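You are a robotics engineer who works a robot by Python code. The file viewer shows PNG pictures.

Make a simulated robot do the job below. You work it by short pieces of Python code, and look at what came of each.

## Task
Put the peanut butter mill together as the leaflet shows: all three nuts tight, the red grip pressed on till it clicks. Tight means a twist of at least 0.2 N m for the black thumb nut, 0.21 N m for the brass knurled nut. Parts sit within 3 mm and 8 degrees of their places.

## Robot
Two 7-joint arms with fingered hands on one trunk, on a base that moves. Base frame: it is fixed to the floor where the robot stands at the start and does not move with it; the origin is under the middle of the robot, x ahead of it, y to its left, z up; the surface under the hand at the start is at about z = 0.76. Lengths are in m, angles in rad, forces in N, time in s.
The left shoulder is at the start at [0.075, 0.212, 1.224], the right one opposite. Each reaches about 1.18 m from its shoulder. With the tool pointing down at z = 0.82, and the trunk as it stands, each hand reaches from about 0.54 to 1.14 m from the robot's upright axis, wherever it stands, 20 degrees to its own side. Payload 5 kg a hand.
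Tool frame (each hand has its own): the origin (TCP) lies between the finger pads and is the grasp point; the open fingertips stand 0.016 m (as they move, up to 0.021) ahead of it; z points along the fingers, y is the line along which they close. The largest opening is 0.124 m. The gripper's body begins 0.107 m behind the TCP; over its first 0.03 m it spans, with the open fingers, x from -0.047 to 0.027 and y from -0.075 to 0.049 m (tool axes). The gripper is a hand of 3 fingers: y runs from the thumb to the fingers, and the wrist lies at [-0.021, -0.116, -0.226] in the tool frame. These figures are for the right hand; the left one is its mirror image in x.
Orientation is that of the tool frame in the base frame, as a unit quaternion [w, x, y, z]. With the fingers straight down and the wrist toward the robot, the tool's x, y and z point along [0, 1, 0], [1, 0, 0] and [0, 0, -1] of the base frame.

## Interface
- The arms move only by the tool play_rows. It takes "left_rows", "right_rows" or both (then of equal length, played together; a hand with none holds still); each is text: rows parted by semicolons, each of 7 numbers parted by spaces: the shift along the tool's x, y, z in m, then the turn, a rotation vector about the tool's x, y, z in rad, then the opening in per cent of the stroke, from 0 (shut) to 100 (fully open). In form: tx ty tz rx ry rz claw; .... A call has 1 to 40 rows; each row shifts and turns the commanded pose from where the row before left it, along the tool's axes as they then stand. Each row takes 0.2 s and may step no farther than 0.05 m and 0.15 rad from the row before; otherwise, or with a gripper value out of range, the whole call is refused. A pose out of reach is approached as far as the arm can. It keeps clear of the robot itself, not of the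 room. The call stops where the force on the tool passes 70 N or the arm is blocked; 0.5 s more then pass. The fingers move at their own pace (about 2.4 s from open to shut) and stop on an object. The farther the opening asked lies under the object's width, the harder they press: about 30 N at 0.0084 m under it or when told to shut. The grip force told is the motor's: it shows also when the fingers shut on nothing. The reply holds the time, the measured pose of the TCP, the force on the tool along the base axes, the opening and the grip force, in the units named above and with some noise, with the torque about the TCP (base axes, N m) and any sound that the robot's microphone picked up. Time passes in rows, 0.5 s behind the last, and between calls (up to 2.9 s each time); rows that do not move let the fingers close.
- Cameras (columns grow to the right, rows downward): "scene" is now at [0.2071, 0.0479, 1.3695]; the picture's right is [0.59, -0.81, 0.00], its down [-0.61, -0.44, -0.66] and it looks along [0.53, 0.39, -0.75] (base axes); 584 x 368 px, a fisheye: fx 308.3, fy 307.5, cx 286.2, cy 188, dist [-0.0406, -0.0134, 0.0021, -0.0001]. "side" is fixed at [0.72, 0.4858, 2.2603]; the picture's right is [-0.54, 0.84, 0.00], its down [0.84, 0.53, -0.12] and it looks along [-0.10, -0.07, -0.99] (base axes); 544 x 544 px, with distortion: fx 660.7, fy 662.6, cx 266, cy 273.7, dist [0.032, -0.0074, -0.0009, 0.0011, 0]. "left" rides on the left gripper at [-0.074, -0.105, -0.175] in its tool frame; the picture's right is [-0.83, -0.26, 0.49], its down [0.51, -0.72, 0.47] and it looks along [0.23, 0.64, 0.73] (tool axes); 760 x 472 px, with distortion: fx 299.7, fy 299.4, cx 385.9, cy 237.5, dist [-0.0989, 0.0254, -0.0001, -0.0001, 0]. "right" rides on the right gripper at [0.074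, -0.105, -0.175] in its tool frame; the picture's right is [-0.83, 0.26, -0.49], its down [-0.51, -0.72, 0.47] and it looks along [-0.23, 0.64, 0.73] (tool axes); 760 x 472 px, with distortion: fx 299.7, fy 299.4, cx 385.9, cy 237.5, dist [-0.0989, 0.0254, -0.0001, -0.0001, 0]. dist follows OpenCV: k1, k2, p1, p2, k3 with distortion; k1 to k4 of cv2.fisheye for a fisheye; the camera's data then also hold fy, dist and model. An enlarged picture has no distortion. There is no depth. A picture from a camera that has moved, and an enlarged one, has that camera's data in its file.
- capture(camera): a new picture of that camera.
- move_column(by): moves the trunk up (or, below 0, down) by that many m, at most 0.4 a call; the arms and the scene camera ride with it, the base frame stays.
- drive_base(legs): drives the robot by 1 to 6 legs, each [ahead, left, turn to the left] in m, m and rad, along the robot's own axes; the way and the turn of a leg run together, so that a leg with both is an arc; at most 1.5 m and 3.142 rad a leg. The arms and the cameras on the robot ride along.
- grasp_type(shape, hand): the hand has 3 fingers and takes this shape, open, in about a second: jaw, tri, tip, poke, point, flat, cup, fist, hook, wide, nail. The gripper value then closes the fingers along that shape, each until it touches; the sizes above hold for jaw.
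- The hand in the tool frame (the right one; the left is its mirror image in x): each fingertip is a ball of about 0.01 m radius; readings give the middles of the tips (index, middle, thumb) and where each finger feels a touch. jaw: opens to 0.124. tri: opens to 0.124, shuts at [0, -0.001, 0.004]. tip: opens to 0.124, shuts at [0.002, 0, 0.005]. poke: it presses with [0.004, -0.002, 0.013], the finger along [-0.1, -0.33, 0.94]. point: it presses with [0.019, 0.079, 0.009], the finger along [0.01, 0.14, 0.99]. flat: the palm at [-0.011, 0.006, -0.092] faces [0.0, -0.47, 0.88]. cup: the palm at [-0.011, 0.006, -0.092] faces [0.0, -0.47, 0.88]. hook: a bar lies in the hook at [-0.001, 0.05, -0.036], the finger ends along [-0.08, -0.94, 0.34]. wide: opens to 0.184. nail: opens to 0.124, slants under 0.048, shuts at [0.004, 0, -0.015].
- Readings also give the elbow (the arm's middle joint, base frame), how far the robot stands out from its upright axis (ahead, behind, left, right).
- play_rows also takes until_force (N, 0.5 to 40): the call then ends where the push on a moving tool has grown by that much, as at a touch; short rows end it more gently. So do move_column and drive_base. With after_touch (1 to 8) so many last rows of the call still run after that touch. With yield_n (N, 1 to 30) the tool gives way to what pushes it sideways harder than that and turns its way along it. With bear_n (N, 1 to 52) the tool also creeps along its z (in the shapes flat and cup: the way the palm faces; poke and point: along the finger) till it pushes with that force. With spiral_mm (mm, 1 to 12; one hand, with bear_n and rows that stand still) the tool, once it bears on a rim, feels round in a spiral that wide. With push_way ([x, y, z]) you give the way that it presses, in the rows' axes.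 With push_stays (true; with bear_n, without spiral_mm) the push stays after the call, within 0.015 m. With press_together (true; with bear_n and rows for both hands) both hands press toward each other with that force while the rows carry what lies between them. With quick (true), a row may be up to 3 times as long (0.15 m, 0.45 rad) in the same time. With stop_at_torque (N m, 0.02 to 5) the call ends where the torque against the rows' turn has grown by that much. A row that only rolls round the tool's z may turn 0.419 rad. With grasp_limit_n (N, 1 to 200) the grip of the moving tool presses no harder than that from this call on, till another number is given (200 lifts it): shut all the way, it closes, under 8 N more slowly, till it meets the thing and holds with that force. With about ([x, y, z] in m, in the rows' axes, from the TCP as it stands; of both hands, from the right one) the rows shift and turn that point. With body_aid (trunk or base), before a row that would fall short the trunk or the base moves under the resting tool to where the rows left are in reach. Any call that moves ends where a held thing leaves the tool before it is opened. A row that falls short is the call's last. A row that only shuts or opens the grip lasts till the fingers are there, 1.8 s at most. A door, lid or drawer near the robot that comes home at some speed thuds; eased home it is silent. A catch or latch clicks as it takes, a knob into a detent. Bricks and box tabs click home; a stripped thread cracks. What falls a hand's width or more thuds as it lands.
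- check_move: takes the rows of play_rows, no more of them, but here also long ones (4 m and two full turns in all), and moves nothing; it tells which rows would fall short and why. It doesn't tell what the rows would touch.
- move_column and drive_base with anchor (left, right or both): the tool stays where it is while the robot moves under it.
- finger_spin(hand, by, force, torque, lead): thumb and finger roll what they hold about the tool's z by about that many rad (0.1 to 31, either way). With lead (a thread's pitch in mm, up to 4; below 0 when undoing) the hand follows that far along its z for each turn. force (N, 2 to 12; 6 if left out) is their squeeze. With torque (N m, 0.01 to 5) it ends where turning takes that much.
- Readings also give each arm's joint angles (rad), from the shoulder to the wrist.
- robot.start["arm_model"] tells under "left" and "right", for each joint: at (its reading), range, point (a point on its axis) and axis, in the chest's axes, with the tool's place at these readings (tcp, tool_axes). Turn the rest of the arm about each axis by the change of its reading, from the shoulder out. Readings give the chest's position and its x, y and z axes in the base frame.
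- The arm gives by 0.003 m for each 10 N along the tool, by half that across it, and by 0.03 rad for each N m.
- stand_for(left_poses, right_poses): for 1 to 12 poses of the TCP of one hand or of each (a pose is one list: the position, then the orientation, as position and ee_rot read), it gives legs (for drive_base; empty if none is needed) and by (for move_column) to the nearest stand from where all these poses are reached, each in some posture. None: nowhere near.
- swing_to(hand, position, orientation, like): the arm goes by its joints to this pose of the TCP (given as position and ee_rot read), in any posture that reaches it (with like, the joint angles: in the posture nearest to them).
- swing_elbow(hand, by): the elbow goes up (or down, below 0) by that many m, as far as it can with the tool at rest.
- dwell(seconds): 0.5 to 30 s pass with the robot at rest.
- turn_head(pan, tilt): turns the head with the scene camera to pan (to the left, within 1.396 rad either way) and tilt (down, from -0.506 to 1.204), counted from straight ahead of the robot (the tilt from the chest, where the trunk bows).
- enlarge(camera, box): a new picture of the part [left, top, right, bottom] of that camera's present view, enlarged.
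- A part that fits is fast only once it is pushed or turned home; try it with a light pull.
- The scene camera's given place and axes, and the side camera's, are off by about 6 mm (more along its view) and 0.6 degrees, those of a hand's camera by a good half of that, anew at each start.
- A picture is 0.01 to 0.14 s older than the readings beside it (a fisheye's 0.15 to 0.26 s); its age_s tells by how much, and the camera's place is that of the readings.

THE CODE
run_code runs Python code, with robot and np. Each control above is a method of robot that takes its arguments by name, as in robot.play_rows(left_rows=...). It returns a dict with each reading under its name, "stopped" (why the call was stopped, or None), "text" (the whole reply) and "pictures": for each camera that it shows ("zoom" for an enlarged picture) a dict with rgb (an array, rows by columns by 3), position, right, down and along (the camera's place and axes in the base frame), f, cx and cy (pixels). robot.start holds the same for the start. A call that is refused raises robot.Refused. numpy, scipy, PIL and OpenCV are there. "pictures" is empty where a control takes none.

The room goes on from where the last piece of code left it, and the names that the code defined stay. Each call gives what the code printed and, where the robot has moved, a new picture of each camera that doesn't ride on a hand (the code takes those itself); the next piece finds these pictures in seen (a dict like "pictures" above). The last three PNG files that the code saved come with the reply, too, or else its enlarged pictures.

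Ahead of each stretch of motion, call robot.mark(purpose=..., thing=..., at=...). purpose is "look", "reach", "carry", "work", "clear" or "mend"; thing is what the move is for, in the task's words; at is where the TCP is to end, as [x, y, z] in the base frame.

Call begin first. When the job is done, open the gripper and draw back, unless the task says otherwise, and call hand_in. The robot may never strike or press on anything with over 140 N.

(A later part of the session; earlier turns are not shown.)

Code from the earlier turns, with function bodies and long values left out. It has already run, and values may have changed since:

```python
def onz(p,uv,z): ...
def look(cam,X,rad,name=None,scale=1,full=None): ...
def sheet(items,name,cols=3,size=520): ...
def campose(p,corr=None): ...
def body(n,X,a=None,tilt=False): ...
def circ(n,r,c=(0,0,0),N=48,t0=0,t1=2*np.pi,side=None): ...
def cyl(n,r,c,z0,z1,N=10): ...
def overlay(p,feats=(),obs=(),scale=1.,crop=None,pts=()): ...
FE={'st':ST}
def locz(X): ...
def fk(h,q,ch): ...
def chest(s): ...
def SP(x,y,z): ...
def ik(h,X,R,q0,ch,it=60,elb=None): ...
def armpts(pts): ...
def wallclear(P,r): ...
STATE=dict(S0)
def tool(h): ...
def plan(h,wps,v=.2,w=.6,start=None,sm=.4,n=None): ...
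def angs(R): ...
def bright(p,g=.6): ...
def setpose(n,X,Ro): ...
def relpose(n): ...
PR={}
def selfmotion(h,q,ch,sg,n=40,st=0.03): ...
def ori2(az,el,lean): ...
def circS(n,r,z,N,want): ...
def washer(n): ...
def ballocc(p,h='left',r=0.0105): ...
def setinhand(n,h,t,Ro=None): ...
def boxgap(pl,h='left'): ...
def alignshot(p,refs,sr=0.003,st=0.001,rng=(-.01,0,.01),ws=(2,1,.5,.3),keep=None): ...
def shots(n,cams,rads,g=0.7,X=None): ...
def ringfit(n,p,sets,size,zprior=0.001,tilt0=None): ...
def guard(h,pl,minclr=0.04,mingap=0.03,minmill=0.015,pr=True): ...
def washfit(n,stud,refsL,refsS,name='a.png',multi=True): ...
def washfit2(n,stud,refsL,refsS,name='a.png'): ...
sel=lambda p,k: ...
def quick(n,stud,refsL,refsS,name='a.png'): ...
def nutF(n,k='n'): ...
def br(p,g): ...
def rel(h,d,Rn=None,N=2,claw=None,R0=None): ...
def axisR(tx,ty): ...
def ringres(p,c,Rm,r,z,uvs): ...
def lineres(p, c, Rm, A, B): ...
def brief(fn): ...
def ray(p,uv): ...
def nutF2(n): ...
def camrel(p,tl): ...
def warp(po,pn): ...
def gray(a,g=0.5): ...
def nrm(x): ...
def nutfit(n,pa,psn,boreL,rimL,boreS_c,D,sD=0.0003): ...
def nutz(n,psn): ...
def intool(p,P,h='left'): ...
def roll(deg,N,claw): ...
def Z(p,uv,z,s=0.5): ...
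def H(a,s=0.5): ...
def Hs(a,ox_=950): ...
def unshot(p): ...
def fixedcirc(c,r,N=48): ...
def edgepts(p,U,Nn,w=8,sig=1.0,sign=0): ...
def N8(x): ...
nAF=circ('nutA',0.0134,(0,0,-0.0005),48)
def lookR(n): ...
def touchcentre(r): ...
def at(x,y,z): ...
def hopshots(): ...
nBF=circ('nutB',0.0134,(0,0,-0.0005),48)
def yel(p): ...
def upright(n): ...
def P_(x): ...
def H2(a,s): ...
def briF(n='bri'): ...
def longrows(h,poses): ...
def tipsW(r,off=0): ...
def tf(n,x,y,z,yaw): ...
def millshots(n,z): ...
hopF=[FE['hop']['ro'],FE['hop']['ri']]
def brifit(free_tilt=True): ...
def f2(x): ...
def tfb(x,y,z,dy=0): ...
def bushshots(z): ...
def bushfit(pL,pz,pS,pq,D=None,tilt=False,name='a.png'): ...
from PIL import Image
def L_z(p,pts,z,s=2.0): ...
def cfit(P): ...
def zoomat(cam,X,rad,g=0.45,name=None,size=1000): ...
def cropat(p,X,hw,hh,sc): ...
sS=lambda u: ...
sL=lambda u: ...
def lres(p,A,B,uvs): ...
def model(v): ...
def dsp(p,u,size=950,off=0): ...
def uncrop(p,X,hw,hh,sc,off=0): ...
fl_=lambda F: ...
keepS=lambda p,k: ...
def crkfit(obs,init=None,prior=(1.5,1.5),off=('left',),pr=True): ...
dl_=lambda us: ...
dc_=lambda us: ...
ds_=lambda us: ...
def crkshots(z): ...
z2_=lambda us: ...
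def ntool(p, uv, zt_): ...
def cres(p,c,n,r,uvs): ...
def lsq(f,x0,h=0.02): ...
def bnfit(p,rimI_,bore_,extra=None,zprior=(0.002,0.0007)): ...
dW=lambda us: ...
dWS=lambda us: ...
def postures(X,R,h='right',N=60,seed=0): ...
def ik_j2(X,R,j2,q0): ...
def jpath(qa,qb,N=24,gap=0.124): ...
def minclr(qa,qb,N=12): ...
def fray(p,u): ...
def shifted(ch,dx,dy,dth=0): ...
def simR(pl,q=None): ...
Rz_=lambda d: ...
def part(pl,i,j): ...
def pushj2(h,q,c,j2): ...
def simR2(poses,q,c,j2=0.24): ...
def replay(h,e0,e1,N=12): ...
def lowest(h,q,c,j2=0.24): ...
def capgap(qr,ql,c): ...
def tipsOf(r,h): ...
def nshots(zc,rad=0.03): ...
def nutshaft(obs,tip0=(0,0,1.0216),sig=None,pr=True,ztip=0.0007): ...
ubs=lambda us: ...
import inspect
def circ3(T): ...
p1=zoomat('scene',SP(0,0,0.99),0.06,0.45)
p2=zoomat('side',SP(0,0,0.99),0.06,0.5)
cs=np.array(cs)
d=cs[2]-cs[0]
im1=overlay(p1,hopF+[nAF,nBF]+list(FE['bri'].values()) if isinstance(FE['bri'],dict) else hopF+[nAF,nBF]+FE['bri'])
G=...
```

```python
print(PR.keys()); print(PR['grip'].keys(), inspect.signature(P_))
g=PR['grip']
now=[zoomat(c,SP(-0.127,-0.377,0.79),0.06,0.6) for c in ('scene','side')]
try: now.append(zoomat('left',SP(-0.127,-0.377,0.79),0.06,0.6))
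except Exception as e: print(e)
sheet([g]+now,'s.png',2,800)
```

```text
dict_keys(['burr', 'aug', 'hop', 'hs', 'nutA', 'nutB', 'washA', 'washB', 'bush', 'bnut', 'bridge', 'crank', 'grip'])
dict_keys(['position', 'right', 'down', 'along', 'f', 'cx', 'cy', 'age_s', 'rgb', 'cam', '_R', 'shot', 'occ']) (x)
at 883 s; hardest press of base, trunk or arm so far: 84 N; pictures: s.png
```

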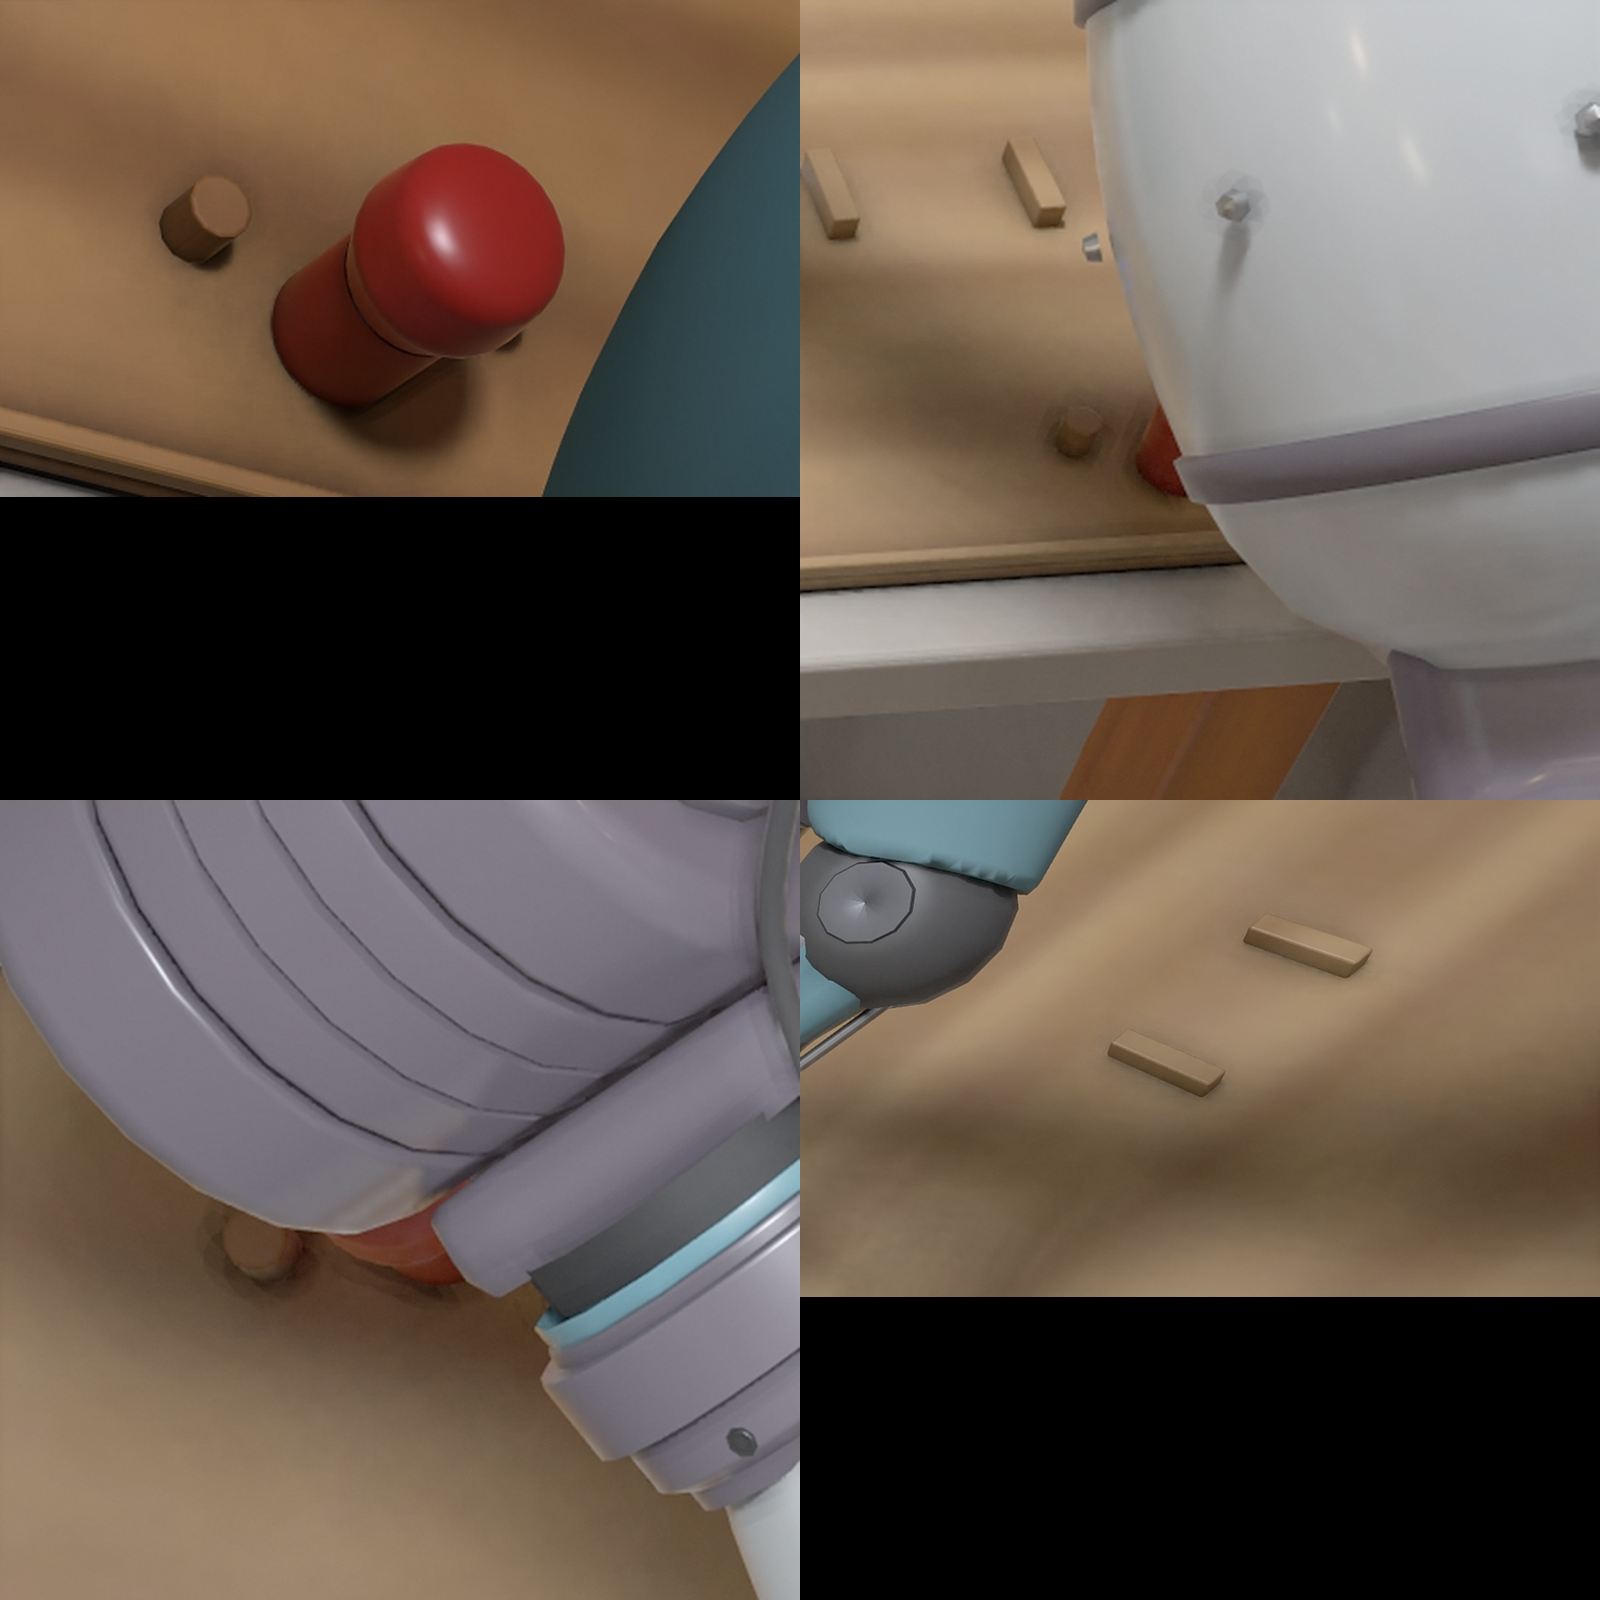

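```python
g=PR['grip']; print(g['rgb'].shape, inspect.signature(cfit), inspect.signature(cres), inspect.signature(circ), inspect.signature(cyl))
gb=dict(g); gb['rgb']=np.array(bright(g,0.6))
Image.fromarray(gb['rgb']).resize((1520,944),Image.BICUBIC).save('s.png')
```

```text
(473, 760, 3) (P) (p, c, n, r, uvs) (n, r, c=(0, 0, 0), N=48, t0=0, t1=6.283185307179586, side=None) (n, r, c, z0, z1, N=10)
at 883 s; hardest press of base, trunk or arm so far: 84 N; pictures: s.png
```

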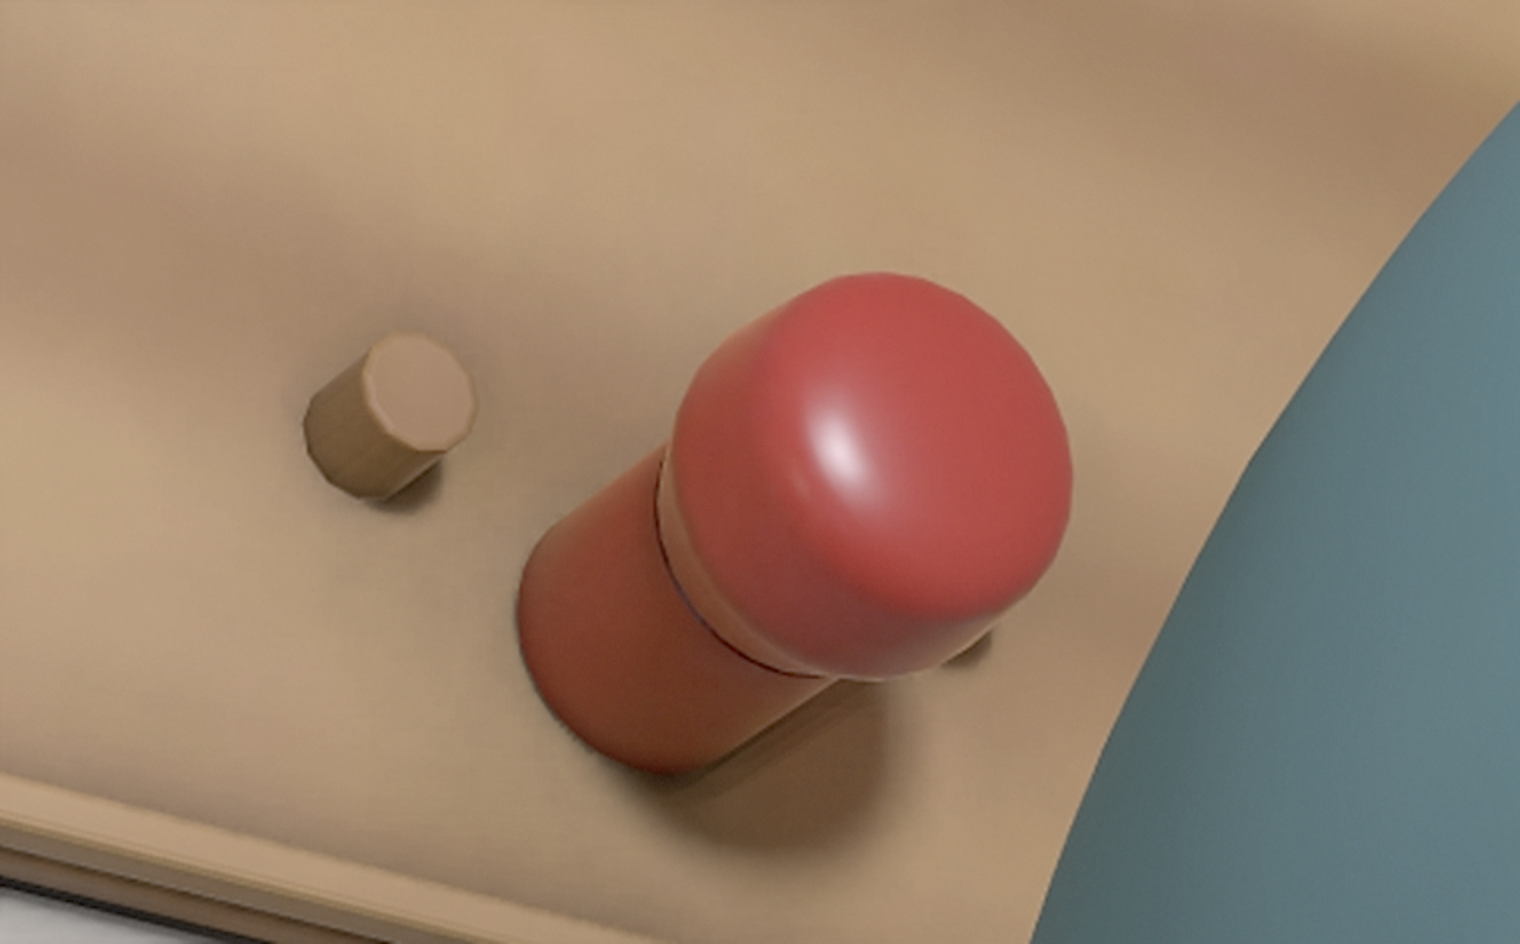

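```python
H=lambda L:[(np.array(u,float)+0.5)/2-0.5 for u in L]
foot=H([(527,562),(518,605),(526,648),(550,697),(588,738),(630,765),(668,773)])
groove=H([(660,470),(657,510),(668,565),(700,618),(745,657),(790,674),(820,677)])
hlow=H([(680,405),(672,450),(678,505),(703,560),(745,615),(800,662),(850,679),(895,680)])
htop=H([(830,282),(880,272),(950,291),(1010,340),(1055,410),(1073,480),(1062,545),(1030,595)])
up=np.array([0,0,1.])
def fitc(uvs,z=None,xy=None,r0=0.011):
    def f(v):
        c=SP(v[0],v[1],z) if xy is None else SP(xy[0],xy[1],v[0])
        return np.ravel(cres(g,c,up,v[-1],uvs))
    s=lsq(f,[-0.127,-0.377,r0] if xy is None else [0.8,r0]); return s.x.round(4),np.abs(s.fun).max().round(1)
a=fitc(foot,z=0.7663); print('foot',a)
xy=a[0][:2]
for n,u in (('groove',groove),('hlow',hlow),('htop',htop)): print(n,fitc(u,xy=xy))
print('peg',locz(onz(g,H([(420,393)])[0],0.7738)),locz(campose(g)[1]))
```

```text
foot (array([-0.1283, -0.3791,  0.0114]), np.float64(0.8))
groove (array([0.7866, 0.0111]), np.float64(0.9))
hlow (array([0.7948, 0.0145]), np.float64(1.5))
htop (array([0.805 , 0.0135]), np.float64(2.4))
peg [-0.1179 -0.3545  0.7738] [-0.3343 -0.162   1.1515]
at 883 s; hardest press of base, trunk or arm so far: 84 N; pictures: none, as the robot has not moved
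```

```python
ch=chest(STATE); qR=np.array(STATE['right_joint angles']); qL=np.array(STATE['left_joint angles'])
GX,GY=-0.128,-0.3785
x0,R0=tool('right')
print(angs(R0), locz(x0))
for yaw in (-10,-20,-30,-40):
    Rg=ori2(yaw,0,0)
    wp=[(SP(-0.005,-0.16,1.035),R0,{}),(SP(-0.09,-0.32,0.93),Rg,{}),(SP(GX,GY,0.87),Rg,{}),(SP(GX,GY,0.80),Rg,{})]
    pl=plan('right',wp)
    c,q,E=simR2(pl[1],qR,ch)
    print(yaw,len(pl[1]),c.round(3),q.round(2),E[-1].round(3))
    for y2 in (10,0,-10):
        Rp=ori2(y2,0,0)
        pl2=plan('right',[(SP(GX,GY,0.86),Rg,{}),(SP(-0.04,-0.22,1.05),Rp,{}),(SP(0,-0.1,1.09),Rp,{}),(SP(0,-0.1,1.045),Rp,{})],start=(SP(GX,GY,0.80),Rg))
        c2,q2,E2=simR2(pl2[1],q,ch); print('   place',y2,c2.round(3),q2.round(2),E2[-1].round(3), np.round(ik('right',SP(0,-0.1,1.09),Rp,q2,ch)[2],2))
```

```text
[ -0.9048 -61.4498  -0.9314] [-0.0015 -0.097   1.0048]
-10 17 [ 0.765 -0.11   0.145] [ 0.7   0.87 -0.2   1.96  0.54 -1.35  0.67] [-0.635 -0.562  0.92 ]
   place 10 [ 0.593 -0.11   0.214] [ 1.48  0.47 -0.57  1.73  0.64 -1.72  0.51] [-0.366 -0.386  1.004] [1.42 0.86 2.01 0.79 2.2  0.23 2.5 ]
   place 0 [ 0.573 -0.11   0.214] [ 1.48  0.45 -0.58  1.74  0.53 -1.79  0.65] [-0.362 -0.373  1.002] [1.42 0.83 2.   0.79 2.31 0.16 2.36]
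   place -10 [ 0.553 -0.109  0.214] [ 1.49  0.41 -0.6   1.74  0.43 -1.87  0.79] [-0.357 -0.359  1.001] [1.41 0.8  1.98 0.79 2.41 0.08 2.23]
-20 18 [ 0.761 -0.105  0.145] [ 0.73  0.86 -0.25  1.97  0.44 -1.44  0.86] [-0.625 -0.558  0.919]
   place 10 [ 0.593 -0.104  0.214] [ 1.48  0.48 -0.58  1.73  0.65 -1.71  0.52] [-0.366 -0.388  1.006] [1.42 0.87 2.   0.79 2.19 0.24 2.49]
   place 0 [ 0.573 -0.104  0.214] [ 1.49  0.45 -0.59  1.74  0.54 -1.79  0.66] [-0.362 -0.376  1.004] [1.41 0.84 1.99 0.79 2.3  0.16 2.35]
   place -10 [ 0.553 -0.104  0.214] [ 1.49  0.42 -0.61  1.74  0.44 -1.87  0.8 ] [-0.356 -0.362  1.003] [1.41 0.81 1.97 0.79 2.4  0.08 2.22]
-30 18 [ 0.743 -0.097  0.145] [ 0.77  0.84 -0.3   1.97  0.36 -1.55  1.03] [-0.613 -0.551  0.917]
   place 10 [ 0.593 -0.097  0.212] [ 1.49  0.49 -0.59  1.73  0.65 -1.71  0.52] [-0.366 -0.391  1.009] [1.41 0.87 1.99 0.79 2.18 0.24 2.48]
   place 0 [ 0.573 -0.096  0.212] [ 1.49  0.46 -0.6   1.74  0.55 -1.78  0.67] [-0.362 -0.379  1.007] [1.41 0.85 1.98 0.79 2.29 0.17 2.34]
   place -10 [ 0.553 -0.096  0.212] [ 1.5   0.43 -0.62  1.74  0.45 -1.87  0.81] [-0.356 -0.364  1.006] [1.4  0.82 1.96 0.79 2.39 0.09 2.21]
-40 19 [ 0.724 -0.086  0.145] [ 0.82  0.82 -0.35  1.96  0.3  -1.66  1.18] [-0.598 -0.541  0.913]
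   place 10 [ 0.593 -0.086  0.204] [ 1.49  0.49 -0.6   1.73  0.66 -1.7   0.53] [-0.366 -0.393  1.011] [1.41 0.88 1.98 0.79 2.17 0.25 2.48]
   place 0 [ 0.573 -0.086  0.205] [ 1.5   0.47 -0.61  1.74  0.55 -1.78  0.68] [-0.361 -0.381  1.009] [1.4  0.85 1.97 0.79 2.28 0.17 2.34]
   place -10 [ 0.553 -0.086  0.205] [ 1.5   0.43 -0.62  1.74  0.46 -1.86  0.81] [-0.356 -0.367  1.008] [1.4  0.82 1.96 0.79 2.38 0.09 2.2 ]
at 883 s; hardest press of base, trunk or arm so far: 84 N; pictures: none, as the robot has not moved
```

```python
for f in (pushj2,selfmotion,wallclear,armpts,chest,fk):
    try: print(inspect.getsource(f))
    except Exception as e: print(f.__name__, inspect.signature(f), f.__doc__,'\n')
Rg=ori2(-25,0,0)
wp=[(SP(-0.005,-0.16,1.035),R0,{}),(SP(-0.09,-0.32,0.93),Rg,{}),(SP(GX,GY,0.87),Rg,{}),(SP(GX,GY,0.80),Rg,{})]
pl=plan('right',wp); q=qR.copy()
for a in pl[1]:
    q,e,m_,pts=ik('right',a[0],a[1],q,ch,it=10); print(locz(a[0]).round(3),np.round(angs(a[1])),q.round(2),locz(pts[3]).round(3),locz(pts[5]).round(3),wallclear(*armpts(pts)).round(3))
print(locz(pts[0]),locz(pts[1]))
ql=lowest('right',q,ch,0.24); print(ql.round(2),wallclear(*armpts(fk('right',ql,ch)[2])),locz(fk('right',ql,ch)[2][3]))
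for qq,pp in list(selfmotion('right',q,ch,1,n=40,st=0.05))[::4]+list(selfmotion('right',q,ch,-1,n=40,st=0.05))[::4]: print(qq.round(2),locz(pp[3]).round(3),wallclear(*armpts(pp)).round(3))
```

```text
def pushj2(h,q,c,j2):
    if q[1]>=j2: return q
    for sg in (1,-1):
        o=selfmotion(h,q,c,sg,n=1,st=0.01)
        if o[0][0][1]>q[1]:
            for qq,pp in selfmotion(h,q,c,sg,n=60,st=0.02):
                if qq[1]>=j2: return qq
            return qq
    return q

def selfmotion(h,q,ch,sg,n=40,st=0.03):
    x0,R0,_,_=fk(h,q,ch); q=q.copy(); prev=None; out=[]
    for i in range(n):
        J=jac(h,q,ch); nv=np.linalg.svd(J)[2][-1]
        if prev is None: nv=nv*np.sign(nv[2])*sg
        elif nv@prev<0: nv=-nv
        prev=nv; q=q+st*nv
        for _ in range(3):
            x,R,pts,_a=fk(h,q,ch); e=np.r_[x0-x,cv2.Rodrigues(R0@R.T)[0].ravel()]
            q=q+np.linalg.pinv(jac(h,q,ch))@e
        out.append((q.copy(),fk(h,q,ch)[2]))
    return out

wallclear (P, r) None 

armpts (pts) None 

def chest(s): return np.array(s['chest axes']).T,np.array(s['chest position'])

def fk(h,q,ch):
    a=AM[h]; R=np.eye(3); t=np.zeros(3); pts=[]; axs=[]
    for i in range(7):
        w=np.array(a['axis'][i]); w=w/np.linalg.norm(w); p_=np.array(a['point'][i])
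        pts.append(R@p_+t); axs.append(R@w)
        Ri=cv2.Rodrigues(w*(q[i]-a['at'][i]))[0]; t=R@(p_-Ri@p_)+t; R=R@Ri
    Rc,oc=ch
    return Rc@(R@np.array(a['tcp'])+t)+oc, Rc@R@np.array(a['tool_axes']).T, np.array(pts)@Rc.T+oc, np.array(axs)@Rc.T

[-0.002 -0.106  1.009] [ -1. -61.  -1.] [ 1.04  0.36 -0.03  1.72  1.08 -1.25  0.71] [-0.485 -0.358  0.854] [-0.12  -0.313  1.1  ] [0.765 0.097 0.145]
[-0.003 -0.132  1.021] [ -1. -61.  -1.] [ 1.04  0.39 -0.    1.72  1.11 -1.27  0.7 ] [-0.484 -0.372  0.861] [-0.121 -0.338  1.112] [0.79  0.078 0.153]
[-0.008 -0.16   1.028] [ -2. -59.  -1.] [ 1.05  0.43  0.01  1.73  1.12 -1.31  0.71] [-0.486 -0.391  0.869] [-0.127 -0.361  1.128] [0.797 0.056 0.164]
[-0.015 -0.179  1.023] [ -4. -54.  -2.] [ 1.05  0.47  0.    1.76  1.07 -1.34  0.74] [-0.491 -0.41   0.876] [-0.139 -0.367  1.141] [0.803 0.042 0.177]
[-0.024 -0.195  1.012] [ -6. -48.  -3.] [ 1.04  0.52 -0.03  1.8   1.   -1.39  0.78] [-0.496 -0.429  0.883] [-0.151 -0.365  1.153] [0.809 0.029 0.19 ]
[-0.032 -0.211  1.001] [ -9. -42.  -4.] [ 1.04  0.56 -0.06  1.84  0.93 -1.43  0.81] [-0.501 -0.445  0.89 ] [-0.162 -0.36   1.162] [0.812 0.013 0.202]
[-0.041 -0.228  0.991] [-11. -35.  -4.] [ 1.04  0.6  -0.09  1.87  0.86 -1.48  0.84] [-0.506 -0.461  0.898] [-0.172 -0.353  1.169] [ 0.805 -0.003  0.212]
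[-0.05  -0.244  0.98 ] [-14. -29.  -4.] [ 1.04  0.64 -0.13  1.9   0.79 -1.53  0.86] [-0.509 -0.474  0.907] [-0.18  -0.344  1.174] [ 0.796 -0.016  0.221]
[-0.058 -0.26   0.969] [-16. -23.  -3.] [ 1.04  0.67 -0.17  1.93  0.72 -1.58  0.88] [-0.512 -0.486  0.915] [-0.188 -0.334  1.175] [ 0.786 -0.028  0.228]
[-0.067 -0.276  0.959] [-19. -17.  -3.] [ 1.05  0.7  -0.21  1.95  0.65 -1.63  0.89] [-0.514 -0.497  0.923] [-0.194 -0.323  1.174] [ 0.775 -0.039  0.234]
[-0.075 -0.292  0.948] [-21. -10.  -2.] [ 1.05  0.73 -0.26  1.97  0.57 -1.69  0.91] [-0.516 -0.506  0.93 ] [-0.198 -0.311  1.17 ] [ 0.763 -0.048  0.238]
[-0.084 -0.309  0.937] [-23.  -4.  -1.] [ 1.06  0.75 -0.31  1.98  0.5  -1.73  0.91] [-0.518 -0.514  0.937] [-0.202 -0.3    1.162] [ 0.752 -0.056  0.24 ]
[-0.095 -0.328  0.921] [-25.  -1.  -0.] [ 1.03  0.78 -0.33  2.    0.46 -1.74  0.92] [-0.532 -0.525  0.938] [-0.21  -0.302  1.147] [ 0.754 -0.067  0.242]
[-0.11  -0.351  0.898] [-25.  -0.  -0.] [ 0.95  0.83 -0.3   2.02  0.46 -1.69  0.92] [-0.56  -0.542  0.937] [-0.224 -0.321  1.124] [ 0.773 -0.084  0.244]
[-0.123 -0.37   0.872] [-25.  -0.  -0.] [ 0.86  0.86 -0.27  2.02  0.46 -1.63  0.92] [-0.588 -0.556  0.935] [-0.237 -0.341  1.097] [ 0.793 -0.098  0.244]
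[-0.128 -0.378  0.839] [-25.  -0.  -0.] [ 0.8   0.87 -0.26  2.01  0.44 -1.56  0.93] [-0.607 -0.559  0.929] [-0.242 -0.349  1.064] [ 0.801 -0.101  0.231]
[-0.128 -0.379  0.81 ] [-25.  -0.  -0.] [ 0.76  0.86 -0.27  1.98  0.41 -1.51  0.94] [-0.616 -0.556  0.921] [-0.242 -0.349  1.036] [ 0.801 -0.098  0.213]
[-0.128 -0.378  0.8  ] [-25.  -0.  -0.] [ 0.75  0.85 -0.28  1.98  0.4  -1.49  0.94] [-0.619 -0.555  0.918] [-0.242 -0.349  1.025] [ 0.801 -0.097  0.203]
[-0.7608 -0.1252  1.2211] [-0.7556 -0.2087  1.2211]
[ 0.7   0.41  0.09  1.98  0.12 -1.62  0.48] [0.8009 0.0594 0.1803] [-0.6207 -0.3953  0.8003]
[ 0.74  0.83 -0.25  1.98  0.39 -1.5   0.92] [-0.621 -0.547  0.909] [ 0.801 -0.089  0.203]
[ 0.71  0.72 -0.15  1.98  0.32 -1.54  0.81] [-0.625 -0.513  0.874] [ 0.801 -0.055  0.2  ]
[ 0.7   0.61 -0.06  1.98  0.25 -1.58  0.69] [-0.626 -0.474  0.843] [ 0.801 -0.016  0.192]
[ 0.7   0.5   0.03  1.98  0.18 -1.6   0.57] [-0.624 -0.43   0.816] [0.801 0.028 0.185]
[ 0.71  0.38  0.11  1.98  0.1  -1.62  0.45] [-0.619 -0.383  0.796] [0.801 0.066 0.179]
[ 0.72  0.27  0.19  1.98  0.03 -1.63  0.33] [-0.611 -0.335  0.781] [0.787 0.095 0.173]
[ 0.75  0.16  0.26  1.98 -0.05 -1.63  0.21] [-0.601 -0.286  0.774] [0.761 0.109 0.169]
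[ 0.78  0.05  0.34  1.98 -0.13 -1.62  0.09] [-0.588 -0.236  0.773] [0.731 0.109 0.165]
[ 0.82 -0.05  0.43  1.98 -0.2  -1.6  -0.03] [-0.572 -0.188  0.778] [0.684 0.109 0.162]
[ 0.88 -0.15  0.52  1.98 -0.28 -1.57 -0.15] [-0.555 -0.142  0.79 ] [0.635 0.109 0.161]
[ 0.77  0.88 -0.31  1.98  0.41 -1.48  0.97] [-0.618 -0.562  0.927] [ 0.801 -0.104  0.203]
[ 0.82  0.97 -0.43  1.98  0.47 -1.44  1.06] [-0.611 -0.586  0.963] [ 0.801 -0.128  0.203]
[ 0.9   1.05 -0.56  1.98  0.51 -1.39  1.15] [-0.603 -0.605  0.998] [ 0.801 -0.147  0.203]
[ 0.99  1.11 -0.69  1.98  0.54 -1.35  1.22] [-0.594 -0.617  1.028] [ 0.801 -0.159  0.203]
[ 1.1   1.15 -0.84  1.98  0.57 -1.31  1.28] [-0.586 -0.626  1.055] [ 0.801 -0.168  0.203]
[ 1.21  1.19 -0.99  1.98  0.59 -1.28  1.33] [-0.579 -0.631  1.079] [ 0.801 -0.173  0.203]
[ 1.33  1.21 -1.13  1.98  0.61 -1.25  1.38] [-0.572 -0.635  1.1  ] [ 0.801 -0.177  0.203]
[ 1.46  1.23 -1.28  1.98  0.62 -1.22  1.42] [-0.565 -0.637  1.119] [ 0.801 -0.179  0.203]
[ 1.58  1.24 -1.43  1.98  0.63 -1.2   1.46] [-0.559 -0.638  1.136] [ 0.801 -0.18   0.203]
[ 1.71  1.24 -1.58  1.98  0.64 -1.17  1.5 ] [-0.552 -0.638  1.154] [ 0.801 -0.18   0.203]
at 883 s; hardest press of base, trunk or arm so far: 84 N; pictures: none, as the robot has not moved
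```

```python
def simq(pl,q,j2=None):
    cl=[]
    for a in pl[1]:
        q,e,m_,pts=ik('right',a[0],a[1],q,ch,it=10)
        if j2 is not None and q[0]<0.8: q=pushj2('right',q,ch,j2); pts=fk('right',q,ch)[2]
        cl.append(wallclear(*armpts(pts)).min())
    return q,min(cl),locz(pts[3])
for qq,pp in list(selfmotion('right',qR,ch,1,n=30,st=0.05))[::3]: print(qq.round(2),locz(pp[3]).round(3),wallclear(*armpts(pp)).round(3))
Xb=x0-0.04*R0[:,2]+np.array([0,0,0.005]); print(locz(Xb))
q1,c1,E=simq(plan('right',[(Xb,R0,{})]),qR); print(q1.round(2),c1)
for j2 in (0.24,0.1,0.0):
    q2=lowest('right',q1,ch,j2); print('after swing',q2.round(2),locz(fk('right',q2,ch)[2][3]))
    for yaw in (-15,-30,-45):
        Rg=ori2(yaw,0,0)
        for via in ((-0.09,-0.32,0.93),(-0.02,-0.30,0.90),(0.0,-0.24,0.95)):
            pl=plan('right',[(SP(*via),Rg,{}),(SP(GX,GY,0.87),Rg,{}),(SP(GX,GY,0.80),Rg,{})],start=(Xb,R0))
            q3,c3,E=simq(pl,q2,0.24); print('  ',j2,yaw,via,q3.round(2),round(c3,3),E.round(3))
```

```text
[ 1.03  0.32 -0.01  1.72  1.04 -1.26  0.7 ] [-0.485 -0.342  0.848] [0.756 0.111 0.141]
[ 1.03  0.24  0.06  1.72  0.99 -1.33  0.65] [-0.481 -0.308  0.84 ] [0.745 0.132 0.136]
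[ 1.04  0.16  0.13  1.72  0.93 -1.4   0.6 ] [-0.477 -0.273  0.836] [0.725 0.15  0.132]
[ 1.06  0.08  0.21  1.72  0.87 -1.47  0.55] [-0.472 -0.238  0.835] [0.704 0.154 0.13 ]
[ 1.07  0.01  0.28  1.72  0.81 -1.53  0.49] [-0.466 -0.204  0.839] [0.67  0.154 0.129]
[ 1.1  -0.07  0.35  1.72  0.74 -1.59  0.43] [-0.46  -0.171  0.845] [0.637 0.154 0.131]
[ 1.13 -0.14  0.43  1.72  0.68 -1.65  0.37] [-0.453 -0.139  0.855] [0.605 0.154 0.133]
[ 1.16 -0.2   0.5   1.72  0.61 -1.69  0.31] [-0.446 -0.109  0.868] [0.574 0.154 0.138]
[ 1.2  -0.27  0.58  1.72  0.53 -1.74  0.24] [-0.439 -0.082  0.884] [0.546 0.154 0.144]
[ 1.24 -0.32  0.66  1.72  0.46 -1.77  0.17] [-0.432 -0.057  0.901] [0.52  0.154 0.151]
[-0.0017 -0.1321  1.0289]
[ 1.06  0.39 -0.    1.71  1.11 -1.28  0.71] 0.07732144729596264
after swing [ 1.07  0.25  0.12  1.71  1.01 -1.41  0.64] [-0.4701 -0.3141  0.8503]
   0.24 -15 (-0.09, -0.32, 0.93) [ 0.68  0.71 -0.09  1.97  0.41 -1.46  0.61] -0.06 [-0.635 -0.512  0.87 ]
   0.24 -15 (-0.02, -0.3, 0.9) [ 0.68  0.71 -0.09  1.97  0.41 -1.46  0.61] -0.06 [-0.635 -0.513  0.87 ]
   0.24 -15 (0.0, -0.24, 0.95) [ 0.69  0.74 -0.12  1.97  0.43 -1.45  0.64] -0.07 [-0.634 -0.523  0.879]
   0.24 -30 (-0.09, -0.32, 0.93) [ 0.73  0.7  -0.16  1.97  0.27 -1.6   0.87] -0.05 [-0.619 -0.504  0.868]
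   0.24 -30 (-0.02, -0.3, 0.9) [ 0.72  0.69 -0.15  1.97  0.26 -1.6   0.86] -0.047 [-0.619 -0.501  0.866]
   0.24 -30 (0.0, -0.24, 0.95) [ 0.73  0.72 -0.18  1.97  0.28 -1.59  0.89] -0.057 [-0.618 -0.511  0.875]
   0.24 -45 (-0.09, -0.32, 0.93) [ 0.78  0.66 -0.22  1.95  0.15 -1.75  1.09] -0.034 [-0.598 -0.488  0.865]
   0.24 -45 (-0.02, -0.3, 0.9) [ 0.78  0.65 -0.2   1.95  0.14 -1.76  1.07] -0.028 [-0.599 -0.483  0.86 ]
   0.24 -45 (0.0, -0.24, 0.95) [ 0.78  0.68 -0.23  1.95  0.16 -1.75  1.1 ] -0.037 [-0.598 -0.492  0.868]
after swing [ 1.08  0.15  0.22  1.71  0.93 -1.5   0.57] [-0.4613 -0.2683  0.847 ]
   0.1 -15 (-0.09, -0.32, 0.93) [ 0.68  0.6   0.    1.97  0.35 -1.51  0.5 ] -0.019 [-0.634 -0.471  0.838]
   0.1 -15 (-0.02, -0.3, 0.9) [ 0.68  0.59  0.    1.97  0.35 -1.51  0.49] -0.017 [-0.634 -0.47   0.837]
   0.1 -15 (0.0, -0.24, 0.95) [ 0.68  0.62 -0.02  1.97  0.36 -1.5   0.52] -0.027 [-0.634 -0.479  0.844]
   0.1 -30 (-0.09, -0.32, 0.93) [ 0.71  0.58 -0.06  1.97  0.19 -1.63  0.75] -0.009 [-0.62  -0.462  0.837]
   0.1 -30 (-0.02, -0.3, 0.9) [ 0.71  0.57 -0.05  1.97  0.18 -1.63  0.74] -0.004 [-0.62  -0.458  0.834]
   0.1 -30 (0.0, -0.24, 0.95) [ 0.71  0.6  -0.07  1.97  0.2  -1.62  0.77] -0.014 [-0.62  -0.468  0.841]
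   0.1 -45 (-0.09, -0.32, 0.93) [ 0.76  0.56 -0.12  1.95  0.06 -1.76  0.97] 0.006 [-0.601 -0.448  0.835]
   0.1 -45 (-0.02, -0.3, 0.9) [ 0.76  0.54 -0.1   1.95  0.04 -1.77  0.95] 0.014 [-0.601 -0.441  0.831]
   0.1 -45 (0.0, -0.24, 0.95) [ 0.76  0.56 -0.13  1.95  0.06 -1.76  0.98] 0.004 [-0.601 -0.451  0.837]
after swing [ 1.08  0.15  0.22  1.71  0.93 -1.5   0.57] [-0.4613 -0.2683  0.847 ]
   0.0 -15 (-0.09, -0.32, 0.93) [ 0.68  0.6   0.    1.97  0.35 -1.51  0.5 ] -0.019 [-0.634 -0.471  0.838]
   0.0 -15 (-0.02, -0.3, 0.9) [ 0.68  0.59  0.    1.97  0.35 -1.51  0.49] -0.017 [-0.634 -0.47   0.837]
   0.0 -15 (0.0, -0.24, 0.95) [ 0.68  0.62 -0.02  1.97  0.36 -1.5   0.52] -0.027 [-0.634 -0.479  0.844]
   0.0 -30 (-0.09, -0.32, 0.93) [ 0.71  0.58 -0.06  1.97  0.19 -1.63  0.75] -0.009 [-0.62  -0.462  0.837]
   0.0 -30 (-0.02, -0.3, 0.9) [ 0.71  0.57 -0.05  1.97  0.18 -1.63  0.74] -0.004 [-0.62  -0.458  0.834]
   0.0 -30 (0.0, -0.24, 0.95) [ 0.71  0.6  -0.07  1.97  0.2  -1.62  0.77] -0.014 [-0.62  -0.468  0.841]
   0.0 -45 (-0.09, -0.32, 0.93) [ 0.76  0.56 -0.12  1.95  0.06 -1.76  0.97] 0.006 [-0.601 -0.448  0.835]
   0.0 -45 (-0.02, -0.3, 0.9) [ 0.76  0.54 -0.1   1.95  0.04 -1.77  0.95] 0.014 [-0.601 -0.441  0.831]
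   0.0 -45 (0.0, -0.24, 0.95) [ 0.76  0.56 -0.13  1.95  0.06 -1.76  0.98] 0.004 [-0.601 -0.451  0.837]
at 883 s; hardest press of base, trunk or arm so far: 84 N; pictures: none, as the robot has not moved
```

```python
for pre in (False,True):
  q2=lowest('right',qR,ch,0.0) if pre else qR
  for yaw in (-15,-30):
    Rg=ori2(yaw,0,0)
    for via in ((-0.03,-0.15,1.06),(-0.05,-0.18,1.02),(-0.02,-0.20,0.98),(-0.05,-0.24,0.95)):
        pl=plan('right',[(Xb,R0,{}),(SP(*via),Rg,{})])
        q3,c3,E=simq(pl,q2,0.24)
        q4=lowest('right',q3,ch,0.0)
        pl=plan('right',[(SP(GX,GY,0.87),Rg,{}),(SP(GX,GY,0.80),Rg,{})],start=(SP(*via),Rg))
        q5,c5,E5=simq(pl,q4,0.24)
        print(pre,yaw,via,q3.round(2),round(c3,3),'| swing',q4[1].round(2),'|',q5.round(2),round(c5,3))
print()
xl,Rl=tool('left')
for tgt,yaw,el in (((-0.05,0.10,1.08),0,0),((-0.08,0.10,1.06),0,10),((-0.06,0.12,1.05),5,15),((-0.10,0.13,1.0),5,20),((-0.06,0.15,1.0),10,20)):
    Rt=ori2(yaw,el,0)
    pl=plan('left',[(xl+[0,0,0.035],Rl,{}),(SP(*tgt),Rt,{})]); q=qL.copy(); cl=[];mg=[]
    for a in pl[1]:
        q,e,m_,pts=ik('left',a[0],a[1],q,ch,it=10); cl.append(wallclear(*armpts(pts))); mg.append(m_.min())
    cam=SP(*tgt)+Rt@np.array([-0.074,-0.105,-0.175])
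    print(tgt,yaw,el,q.round(2),np.min(cl,0).round(3),round(min(mg),2),'cam',locz(cam),'elb',locz(pts[3]))
```

```text
False -15 (-0.03, -0.15, 1.06) [ 1.49  0.53 -0.6   1.84  0.49 -1.94  0.88] 0.04 | swing 0.2 | [ 0.69  0.41  0.13  1.97  0.24 -1.57  0.31] 0.046
False -15 (-0.05, -0.18, 1.02) [ 1.38  0.59 -0.55  1.91  0.49 -1.9   0.88] 0.021 | swing 0.24 | [ 0.69  0.41  0.14  1.97  0.23 -1.57  0.3 ] 0.047
False -15 (-0.02, -0.2, 0.98) [ 1.33  0.59 -0.54  1.83  0.45 -1.79  0.82] 0.02 | swing 0.23 | [ 0.7   0.38  0.15  1.97  0.22 -1.58  0.28] 0.053
False -15 (-0.05, -0.24, 0.95) [ 1.21  0.66 -0.47  1.91  0.46 -1.75  0.81] -0.013 | swing 0.28 | [ 0.7   0.38  0.15  1.97  0.22 -1.57  0.28] 0.053
False -30 (-0.03, -0.15, 1.06) [ 1.52  0.48 -0.64  1.81  0.38 -2.07  1.08] 0.049 | swing 0.18 | [ 0.71  0.42  0.06  1.97  0.08 -1.65  0.58] 0.055
False -30 (-0.05, -0.18, 1.02) [ 1.41  0.54 -0.6   1.89  0.37 -2.04  1.08] 0.034 | swing 0.22 | [ 0.71  0.41  0.06  1.97  0.07 -1.65  0.57] 0.058
False -30 (-0.02, -0.2, 0.98) [ 1.36  0.54 -0.58  1.81  0.33 -1.93  1.03] 0.034 | swing 0.21 | [ 0.71  0.38  0.08  1.97  0.05 -1.65  0.54] 0.069
False -30 (-0.05, -0.24, 0.95) [ 1.24  0.62 -0.51  1.89  0.34 -1.9   1.02] 0.006 | swing 0.26 | [ 0.71  0.38  0.09  1.97  0.05 -1.65  0.54] 0.07
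True -15 (-0.03, -0.15, 1.06) [ 1.4   0.38 -0.41  1.84  0.29 -2.01  0.7 ] 0.11 | swing 0.03 | [ 0.72  0.25  0.25  1.97  0.13 -1.6   0.13] 0.087
True -15 (-0.05, -0.18, 1.02) [ 1.29  0.42 -0.36  1.91  0.29 -1.97  0.68] 0.086 | swing 0.05 | [ 0.73  0.24  0.25  1.97  0.13 -1.6   0.13] 0.088
True -15 (-0.02, -0.2, 0.98) [ 1.24  0.42 -0.34  1.83  0.26 -1.86  0.64] 0.085 | swing 0.04 | [ 0.72  0.25  0.25  1.97  0.13 -1.6   0.13] 0.088
True -15 (-0.05, -0.24, 0.95) [ 1.13  0.48 -0.27  1.91  0.29 -1.83  0.61] 0.056 | swing 0.08 | [ 0.72  0.25  0.25  1.97  0.13 -1.6   0.13] 0.088
True -30 (-0.03, -0.15, 1.06) [ 1.42  0.34 -0.45  1.81  0.15 -2.12  0.88] 0.128 | swing 0.01 | [ 0.73  0.25  0.18  1.97 -0.05 -1.65  0.39] 0.105
True -30 (-0.05, -0.18, 1.02) [ 1.31  0.38 -0.41  1.89  0.14 -2.09  0.86] 0.105 | swing 0.04 | [ 0.73  0.24  0.18  1.97 -0.05 -1.65  0.39] 0.106
True -30 (-0.02, -0.2, 0.98) [ 1.27  0.38 -0.38  1.81  0.12 -1.97  0.83] 0.104 | swing 0.02 | [ 0.73  0.24  0.18  1.97 -0.05 -1.65  0.39] 0.106
True -30 (-0.05, -0.24, 0.95) [ 1.15  0.44 -0.31  1.89  0.13 -1.94  0.81] 0.074 | swing 0.06 | [ 0.73  0.25  0.18  1.97 -0.05 -1.65  0.39] 0.105

(-0.05, 0.1, 1.08) 0 0 [ 1.66  0.46 -0.84  1.8   0.73 -1.77  0.83] [0.043 0.506 0.279] 0.24 cam [-0.155  0.026  1.255] elb [-0.3806  0.429   1.0697]
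(-0.08, 0.1, 1.06) 0 10 [ 1.57  0.54 -0.86  2.    0.57 -1.69  0.91] [0.046 0.506 0.279] 0.32 cam [-0.2138  0.026   1.2141] elb [-0.4124  0.4589  1.0377]
(-0.06, 0.12, 1.05) 5 15 [ 1.54  0.56 -0.88  2.    0.44 -1.65  0.97] [0.047 0.506 0.279] 0.36 cam [-0.1997  0.0335  1.1919] elb [-0.4226  0.4674  1.0292]
(-0.1, 0.13, 1.0) 5 20 [ 1.41  0.64 -0.91  2.15  0.29 -1.59  1.04] [0.054 0.506 0.275] 0.37 cam [-0.2515  0.0425  1.1285] elb [-0.469   0.4972  0.993 ]
(-0.06, 0.15, 1.0) 10 20 [ 1.44  0.62 -0.91  2.04  0.27 -1.58  1.06] [0.052 0.506 0.266] 0.42 cam [-0.2033  0.0496  1.1285] elb [-0.4569  0.4885  0.9994]
at 883 s; hardest press of base, trunk or arm so far: 84 N; pictures: none, as the robot has not moved
```

```python
def simq2(h,pl,q,j2=None):
    cl=[];mg=[]
    for a in pl[1]:
        q,e,m_,pts=ik(h,a[0],a[1],q,ch,it=10)
        if j2 is not None and q[0]<0.8: q=pushj2(h,q,ch,j2); pts=fk(h,q,ch)[2]
        cl.append(wallclear(*armpts(pts)).min()); mg.append(m_.min())
    return q,min(cl),min(mg)
q2=lowest('right',qR,ch,0.0)
for EL in (0,6):
    Rg=ori2(-20,EL,0); via=(-0.02,-0.21,0.97)
    q3,c3,m3=simq2('right',plan('right',[(Xb,R0,{}),(SP(*via),Rg,{})]),q2,0.24)
    q4=lowest('right',q3,ch,0.0)
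    q5,c5,m5=simq2('right',plan('right',[(SP(GX,GY,0.87),Rg,{}),(SP(GX,GY,0.80),Rg,{})],start=(SP(*via),Rg)),q4,0.24)
    print(EL,q3.round(2),round(c3,3),round(m3,2),q5.round(2),round(c5,3))
    for y2 in (10,20,30,40):
        Rp=ori2(y2,EL,0)
        pl2=plan('right',[(SP(GX,GY,0.85),Rg,{}),(SP(-0.03,-0.19,1.05),Rp,{}),(SP(0,-0.1,1.085),Rp,{}),(SP(0,-0.1,1.045),Rp,{})],start=(SP(GX,GY,0.80),Rg))
        q6,c6,m6=simq2('right',pl2,q5,0.24); print('   place',y2,q6.round(2),round(c6,3),round(m6,2),'cam',locz(SP(0,-0.1,1.045)+Rp@np.array([0.074,-0.105,-0.175])))
        if EL==6 and y2==30: qPress=q6.copy()
res=[]
rng=np.random.default_rng(1)
for i in range(150):
    tgt=(rng.uniform(-0.2,0.03),rng.uniform(0.05,0.25),rng.uniform(0.95,1.12)); yaw=rng.uniform(-15,45); el=rng.uniform(0,45); ln=rng.uniform(-30,10)
    Rt=ori2(yaw,el,ln)
    pl=plan('left',[(xl+[0,0,0.035],Rl,{}),(SP(*tgt),Rt,{})],v=0.22,w=0.7)
    q,c,m=simq2('left',pl,qL)
    cam=SP(*tgt)+Rt@np.array([-0.074,-0.105,-0.175]); d=SP(0,-0.1,1.03)-cam; dt=Rt.T@d
    u=dt@np.array([-0.83,-0.26,0.49])/(dt@np.array([0.23,0.64,0.73])); v=dt@np.array([0.51,-0.72,0.47])/(dt@np.array([0.23,0.64,0.73]))
    res.append((round(c,3),round(m,2),round(capgap(qPress,q,ch),3),np.round(tgt,2),round(yaw),round(el),round(ln),round(u,2),round(v,2),len(pl[1])))
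res.sort(key=lambda a:-min(a[0],a[2]))
for a in res[:20]: print(a)
```

```text
0 [ 1.23  0.42 -0.34  1.82  0.21 -1.87  0.69] 0.086 0.13 [ 0.73  0.24  0.23  1.97  0.06 -1.61  0.21] 0.094
   place 10 [ 1.33  0.09 -0.14  1.73  0.19 -1.9   0.1 ] 0.094 0.05 cam [-0.1163 -0.0454  1.22  ]
   place 20 [ 1.34  0.11 -0.13  1.71  0.32 -1.88 -0.03] 0.093 0.06 cam [-0.124  -0.0664  1.22  ]
   place 30 [ 1.35  0.14 -0.12  1.68  0.45 -1.87 -0.15] 0.093 0.07 cam [-0.1279 -0.0884  1.22  ]
   place 40 [ 1.37  0.16 -0.11  1.63  0.58 -1.87 -0.28] 0.093 0.07 cam [-0.128  -0.1108  1.22  ]
6 [ 1.18  0.42 -0.34  1.88  0.13 -1.81  0.69] 0.086 0.2 [ 0.67  0.24  0.22  2.02  0.04 -1.5   0.24] 0.098
   place 10 [ 1.28  0.11 -0.15  1.81  0.2  -1.81  0.11] 0.097 0.14 cam [-0.1337 -0.0484  1.2081]
   place 20 [ 1.29  0.14 -0.13  1.78  0.35 -1.79 -0.01] 0.097 0.16 cam [-0.1406 -0.0724  1.2081]
   place 30 [ 1.3   0.17 -0.12  1.74  0.5  -1.77 -0.13] 0.097 0.17 cam [-0.1433 -0.0973  1.2081]
   place 40 [ 1.32  0.19 -0.11  1.69  0.64 -1.77 -0.26] 0.094 0.17 cam [-0.1416 -0.1222  1.2081]
(np.float64(0.064), np.float64(-0.22), np.float64(0.091), array([-0.18,  0.08,  1.08]), 27, 8, 3, np.float64(0.82), np.float64(-0.37), 9)
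(np.float64(0.062), np.float64(0.18), np.float64(0.134), array([-0.19,  0.08,  0.98]), 17, 20, 8, np.float64(0.63), np.float64(-0.57), 8)
(np.float64(0.062), np.float64(0.45), np.float64(0.094), array([-0.03,  0.08,  0.98]), 2, 27, 3, np.float64(0.73), np.float64(-0.49), 7)
(np.float64(0.061), np.float64(-0.03), np.float64(0.118), array([-0.16,  0.13,  0.99]), 35, 18, 9, np.float64(1.48), np.float64(-0.66), 10)
(np.float64(0.061), np.float64(0.07), np.float64(0.128), array([-0.2 ,  0.08,  1.  ]), 17, 16, 5, np.float64(0.62), np.float64(-0.57), 8)
(np.float64(0.064), np.float64(0.25), np.float64(0.06), array([-0.04,  0.08,  1.01]), 10, 30, -12, np.float64(0.78), np.float64(-0.52), 8)
(np.float64(0.06), np.float64(0.38), np.float64(0.13), array([-0.16,  0.06,  0.96]), -11, 4, 3, np.float64(0.13), np.float64(-0.68), 8)
(np.float64(0.06), np.float64(0.24), np.float64(0.167), array([-0.13,  0.13,  0.98]), -10, 39, 5, np.float64(0.47), np.float64(-0.4), 8)
(np.float64(0.059), np.float64(0.29), np.float64(0.146), array([-0.05,  0.17,  0.96]), 33, 35, 7, np.float64(3.34), np.float64(-1.88), 10)
(np.float64(0.059), np.float64(0.07), np.float64(0.078), array([-0.18,  0.06,  0.99]), -7, 44, -30, np.float64(0.36), np.float64(-0.52), 10)
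(np.float64(0.058), np.float64(-0.2), np.float64(0.079), array([-0.17,  0.12,  0.97]), 21, 12, -19, np.float64(0.88), np.float64(-1.73), 9)
(np.float64(0.057), np.float64(0.45), np.float64(0.152), array([-0.01,  0.14,  1.  ]), 2, 43, 8, np.float64(1.1), np.float64(-0.5), 9)
(np.float64(0.057), np.float64(0.3), np.float64(0.103), array([-0.12,  0.07,  1.06]), 7, 25, 6, np.float64(0.57), np.float64(-0.2), 7)
(np.float64(0.057), np.float64(0.19), np.float64(0.192), array([-0.15,  0.15,  0.97]), 16, 36, 10, np.float64(0.92), np.float64(-0.62), 9)
(np.float64(0.087), np.float64(0.04), np.float64(0.057), array([-0.02,  0.07,  1.11]), 25, 3, 3, np.float64(0.93), np.float64(0.22), 8)
(np.float64(0.056), np.float64(0.12), np.float64(0.13), array([-0.11,  0.15,  0.95]), 15, 44, -19, np.float64(0.98), np.float64(-1.51), 11)
(np.float64(0.056), np.float64(-0.31), np.float64(0.074), array([-0.16,  0.15,  0.97]), 28, 12, -25, np.float64(2.07), np.float64(-3.48), 10)
(np.float64(0.056), np.float64(-0.23), np.float64(0.08), array([-0.18,  0.13,  0.97]), 18, 26, -25, np.float64(0.81), np.float64(-1.58), 10)
(np.float64(0.056), np.float64(0.45), np.float64(0.149), array([-0.02,  0.15,  0.99]), -9, 41, 0, np.float64(0.89), np.float64(-0.62), 8)
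(np.float64(0.056), np.float64(-0.27), np.float64(0.067), array([-0.09,  0.19,  1.01]), 41, 39, -18, np.float64(-7.4), np.float64(5.75), 12)
at 883 s; hardest press of base, trunk or arm so far: 84 N; pictures: none, as the robot has not moved
```

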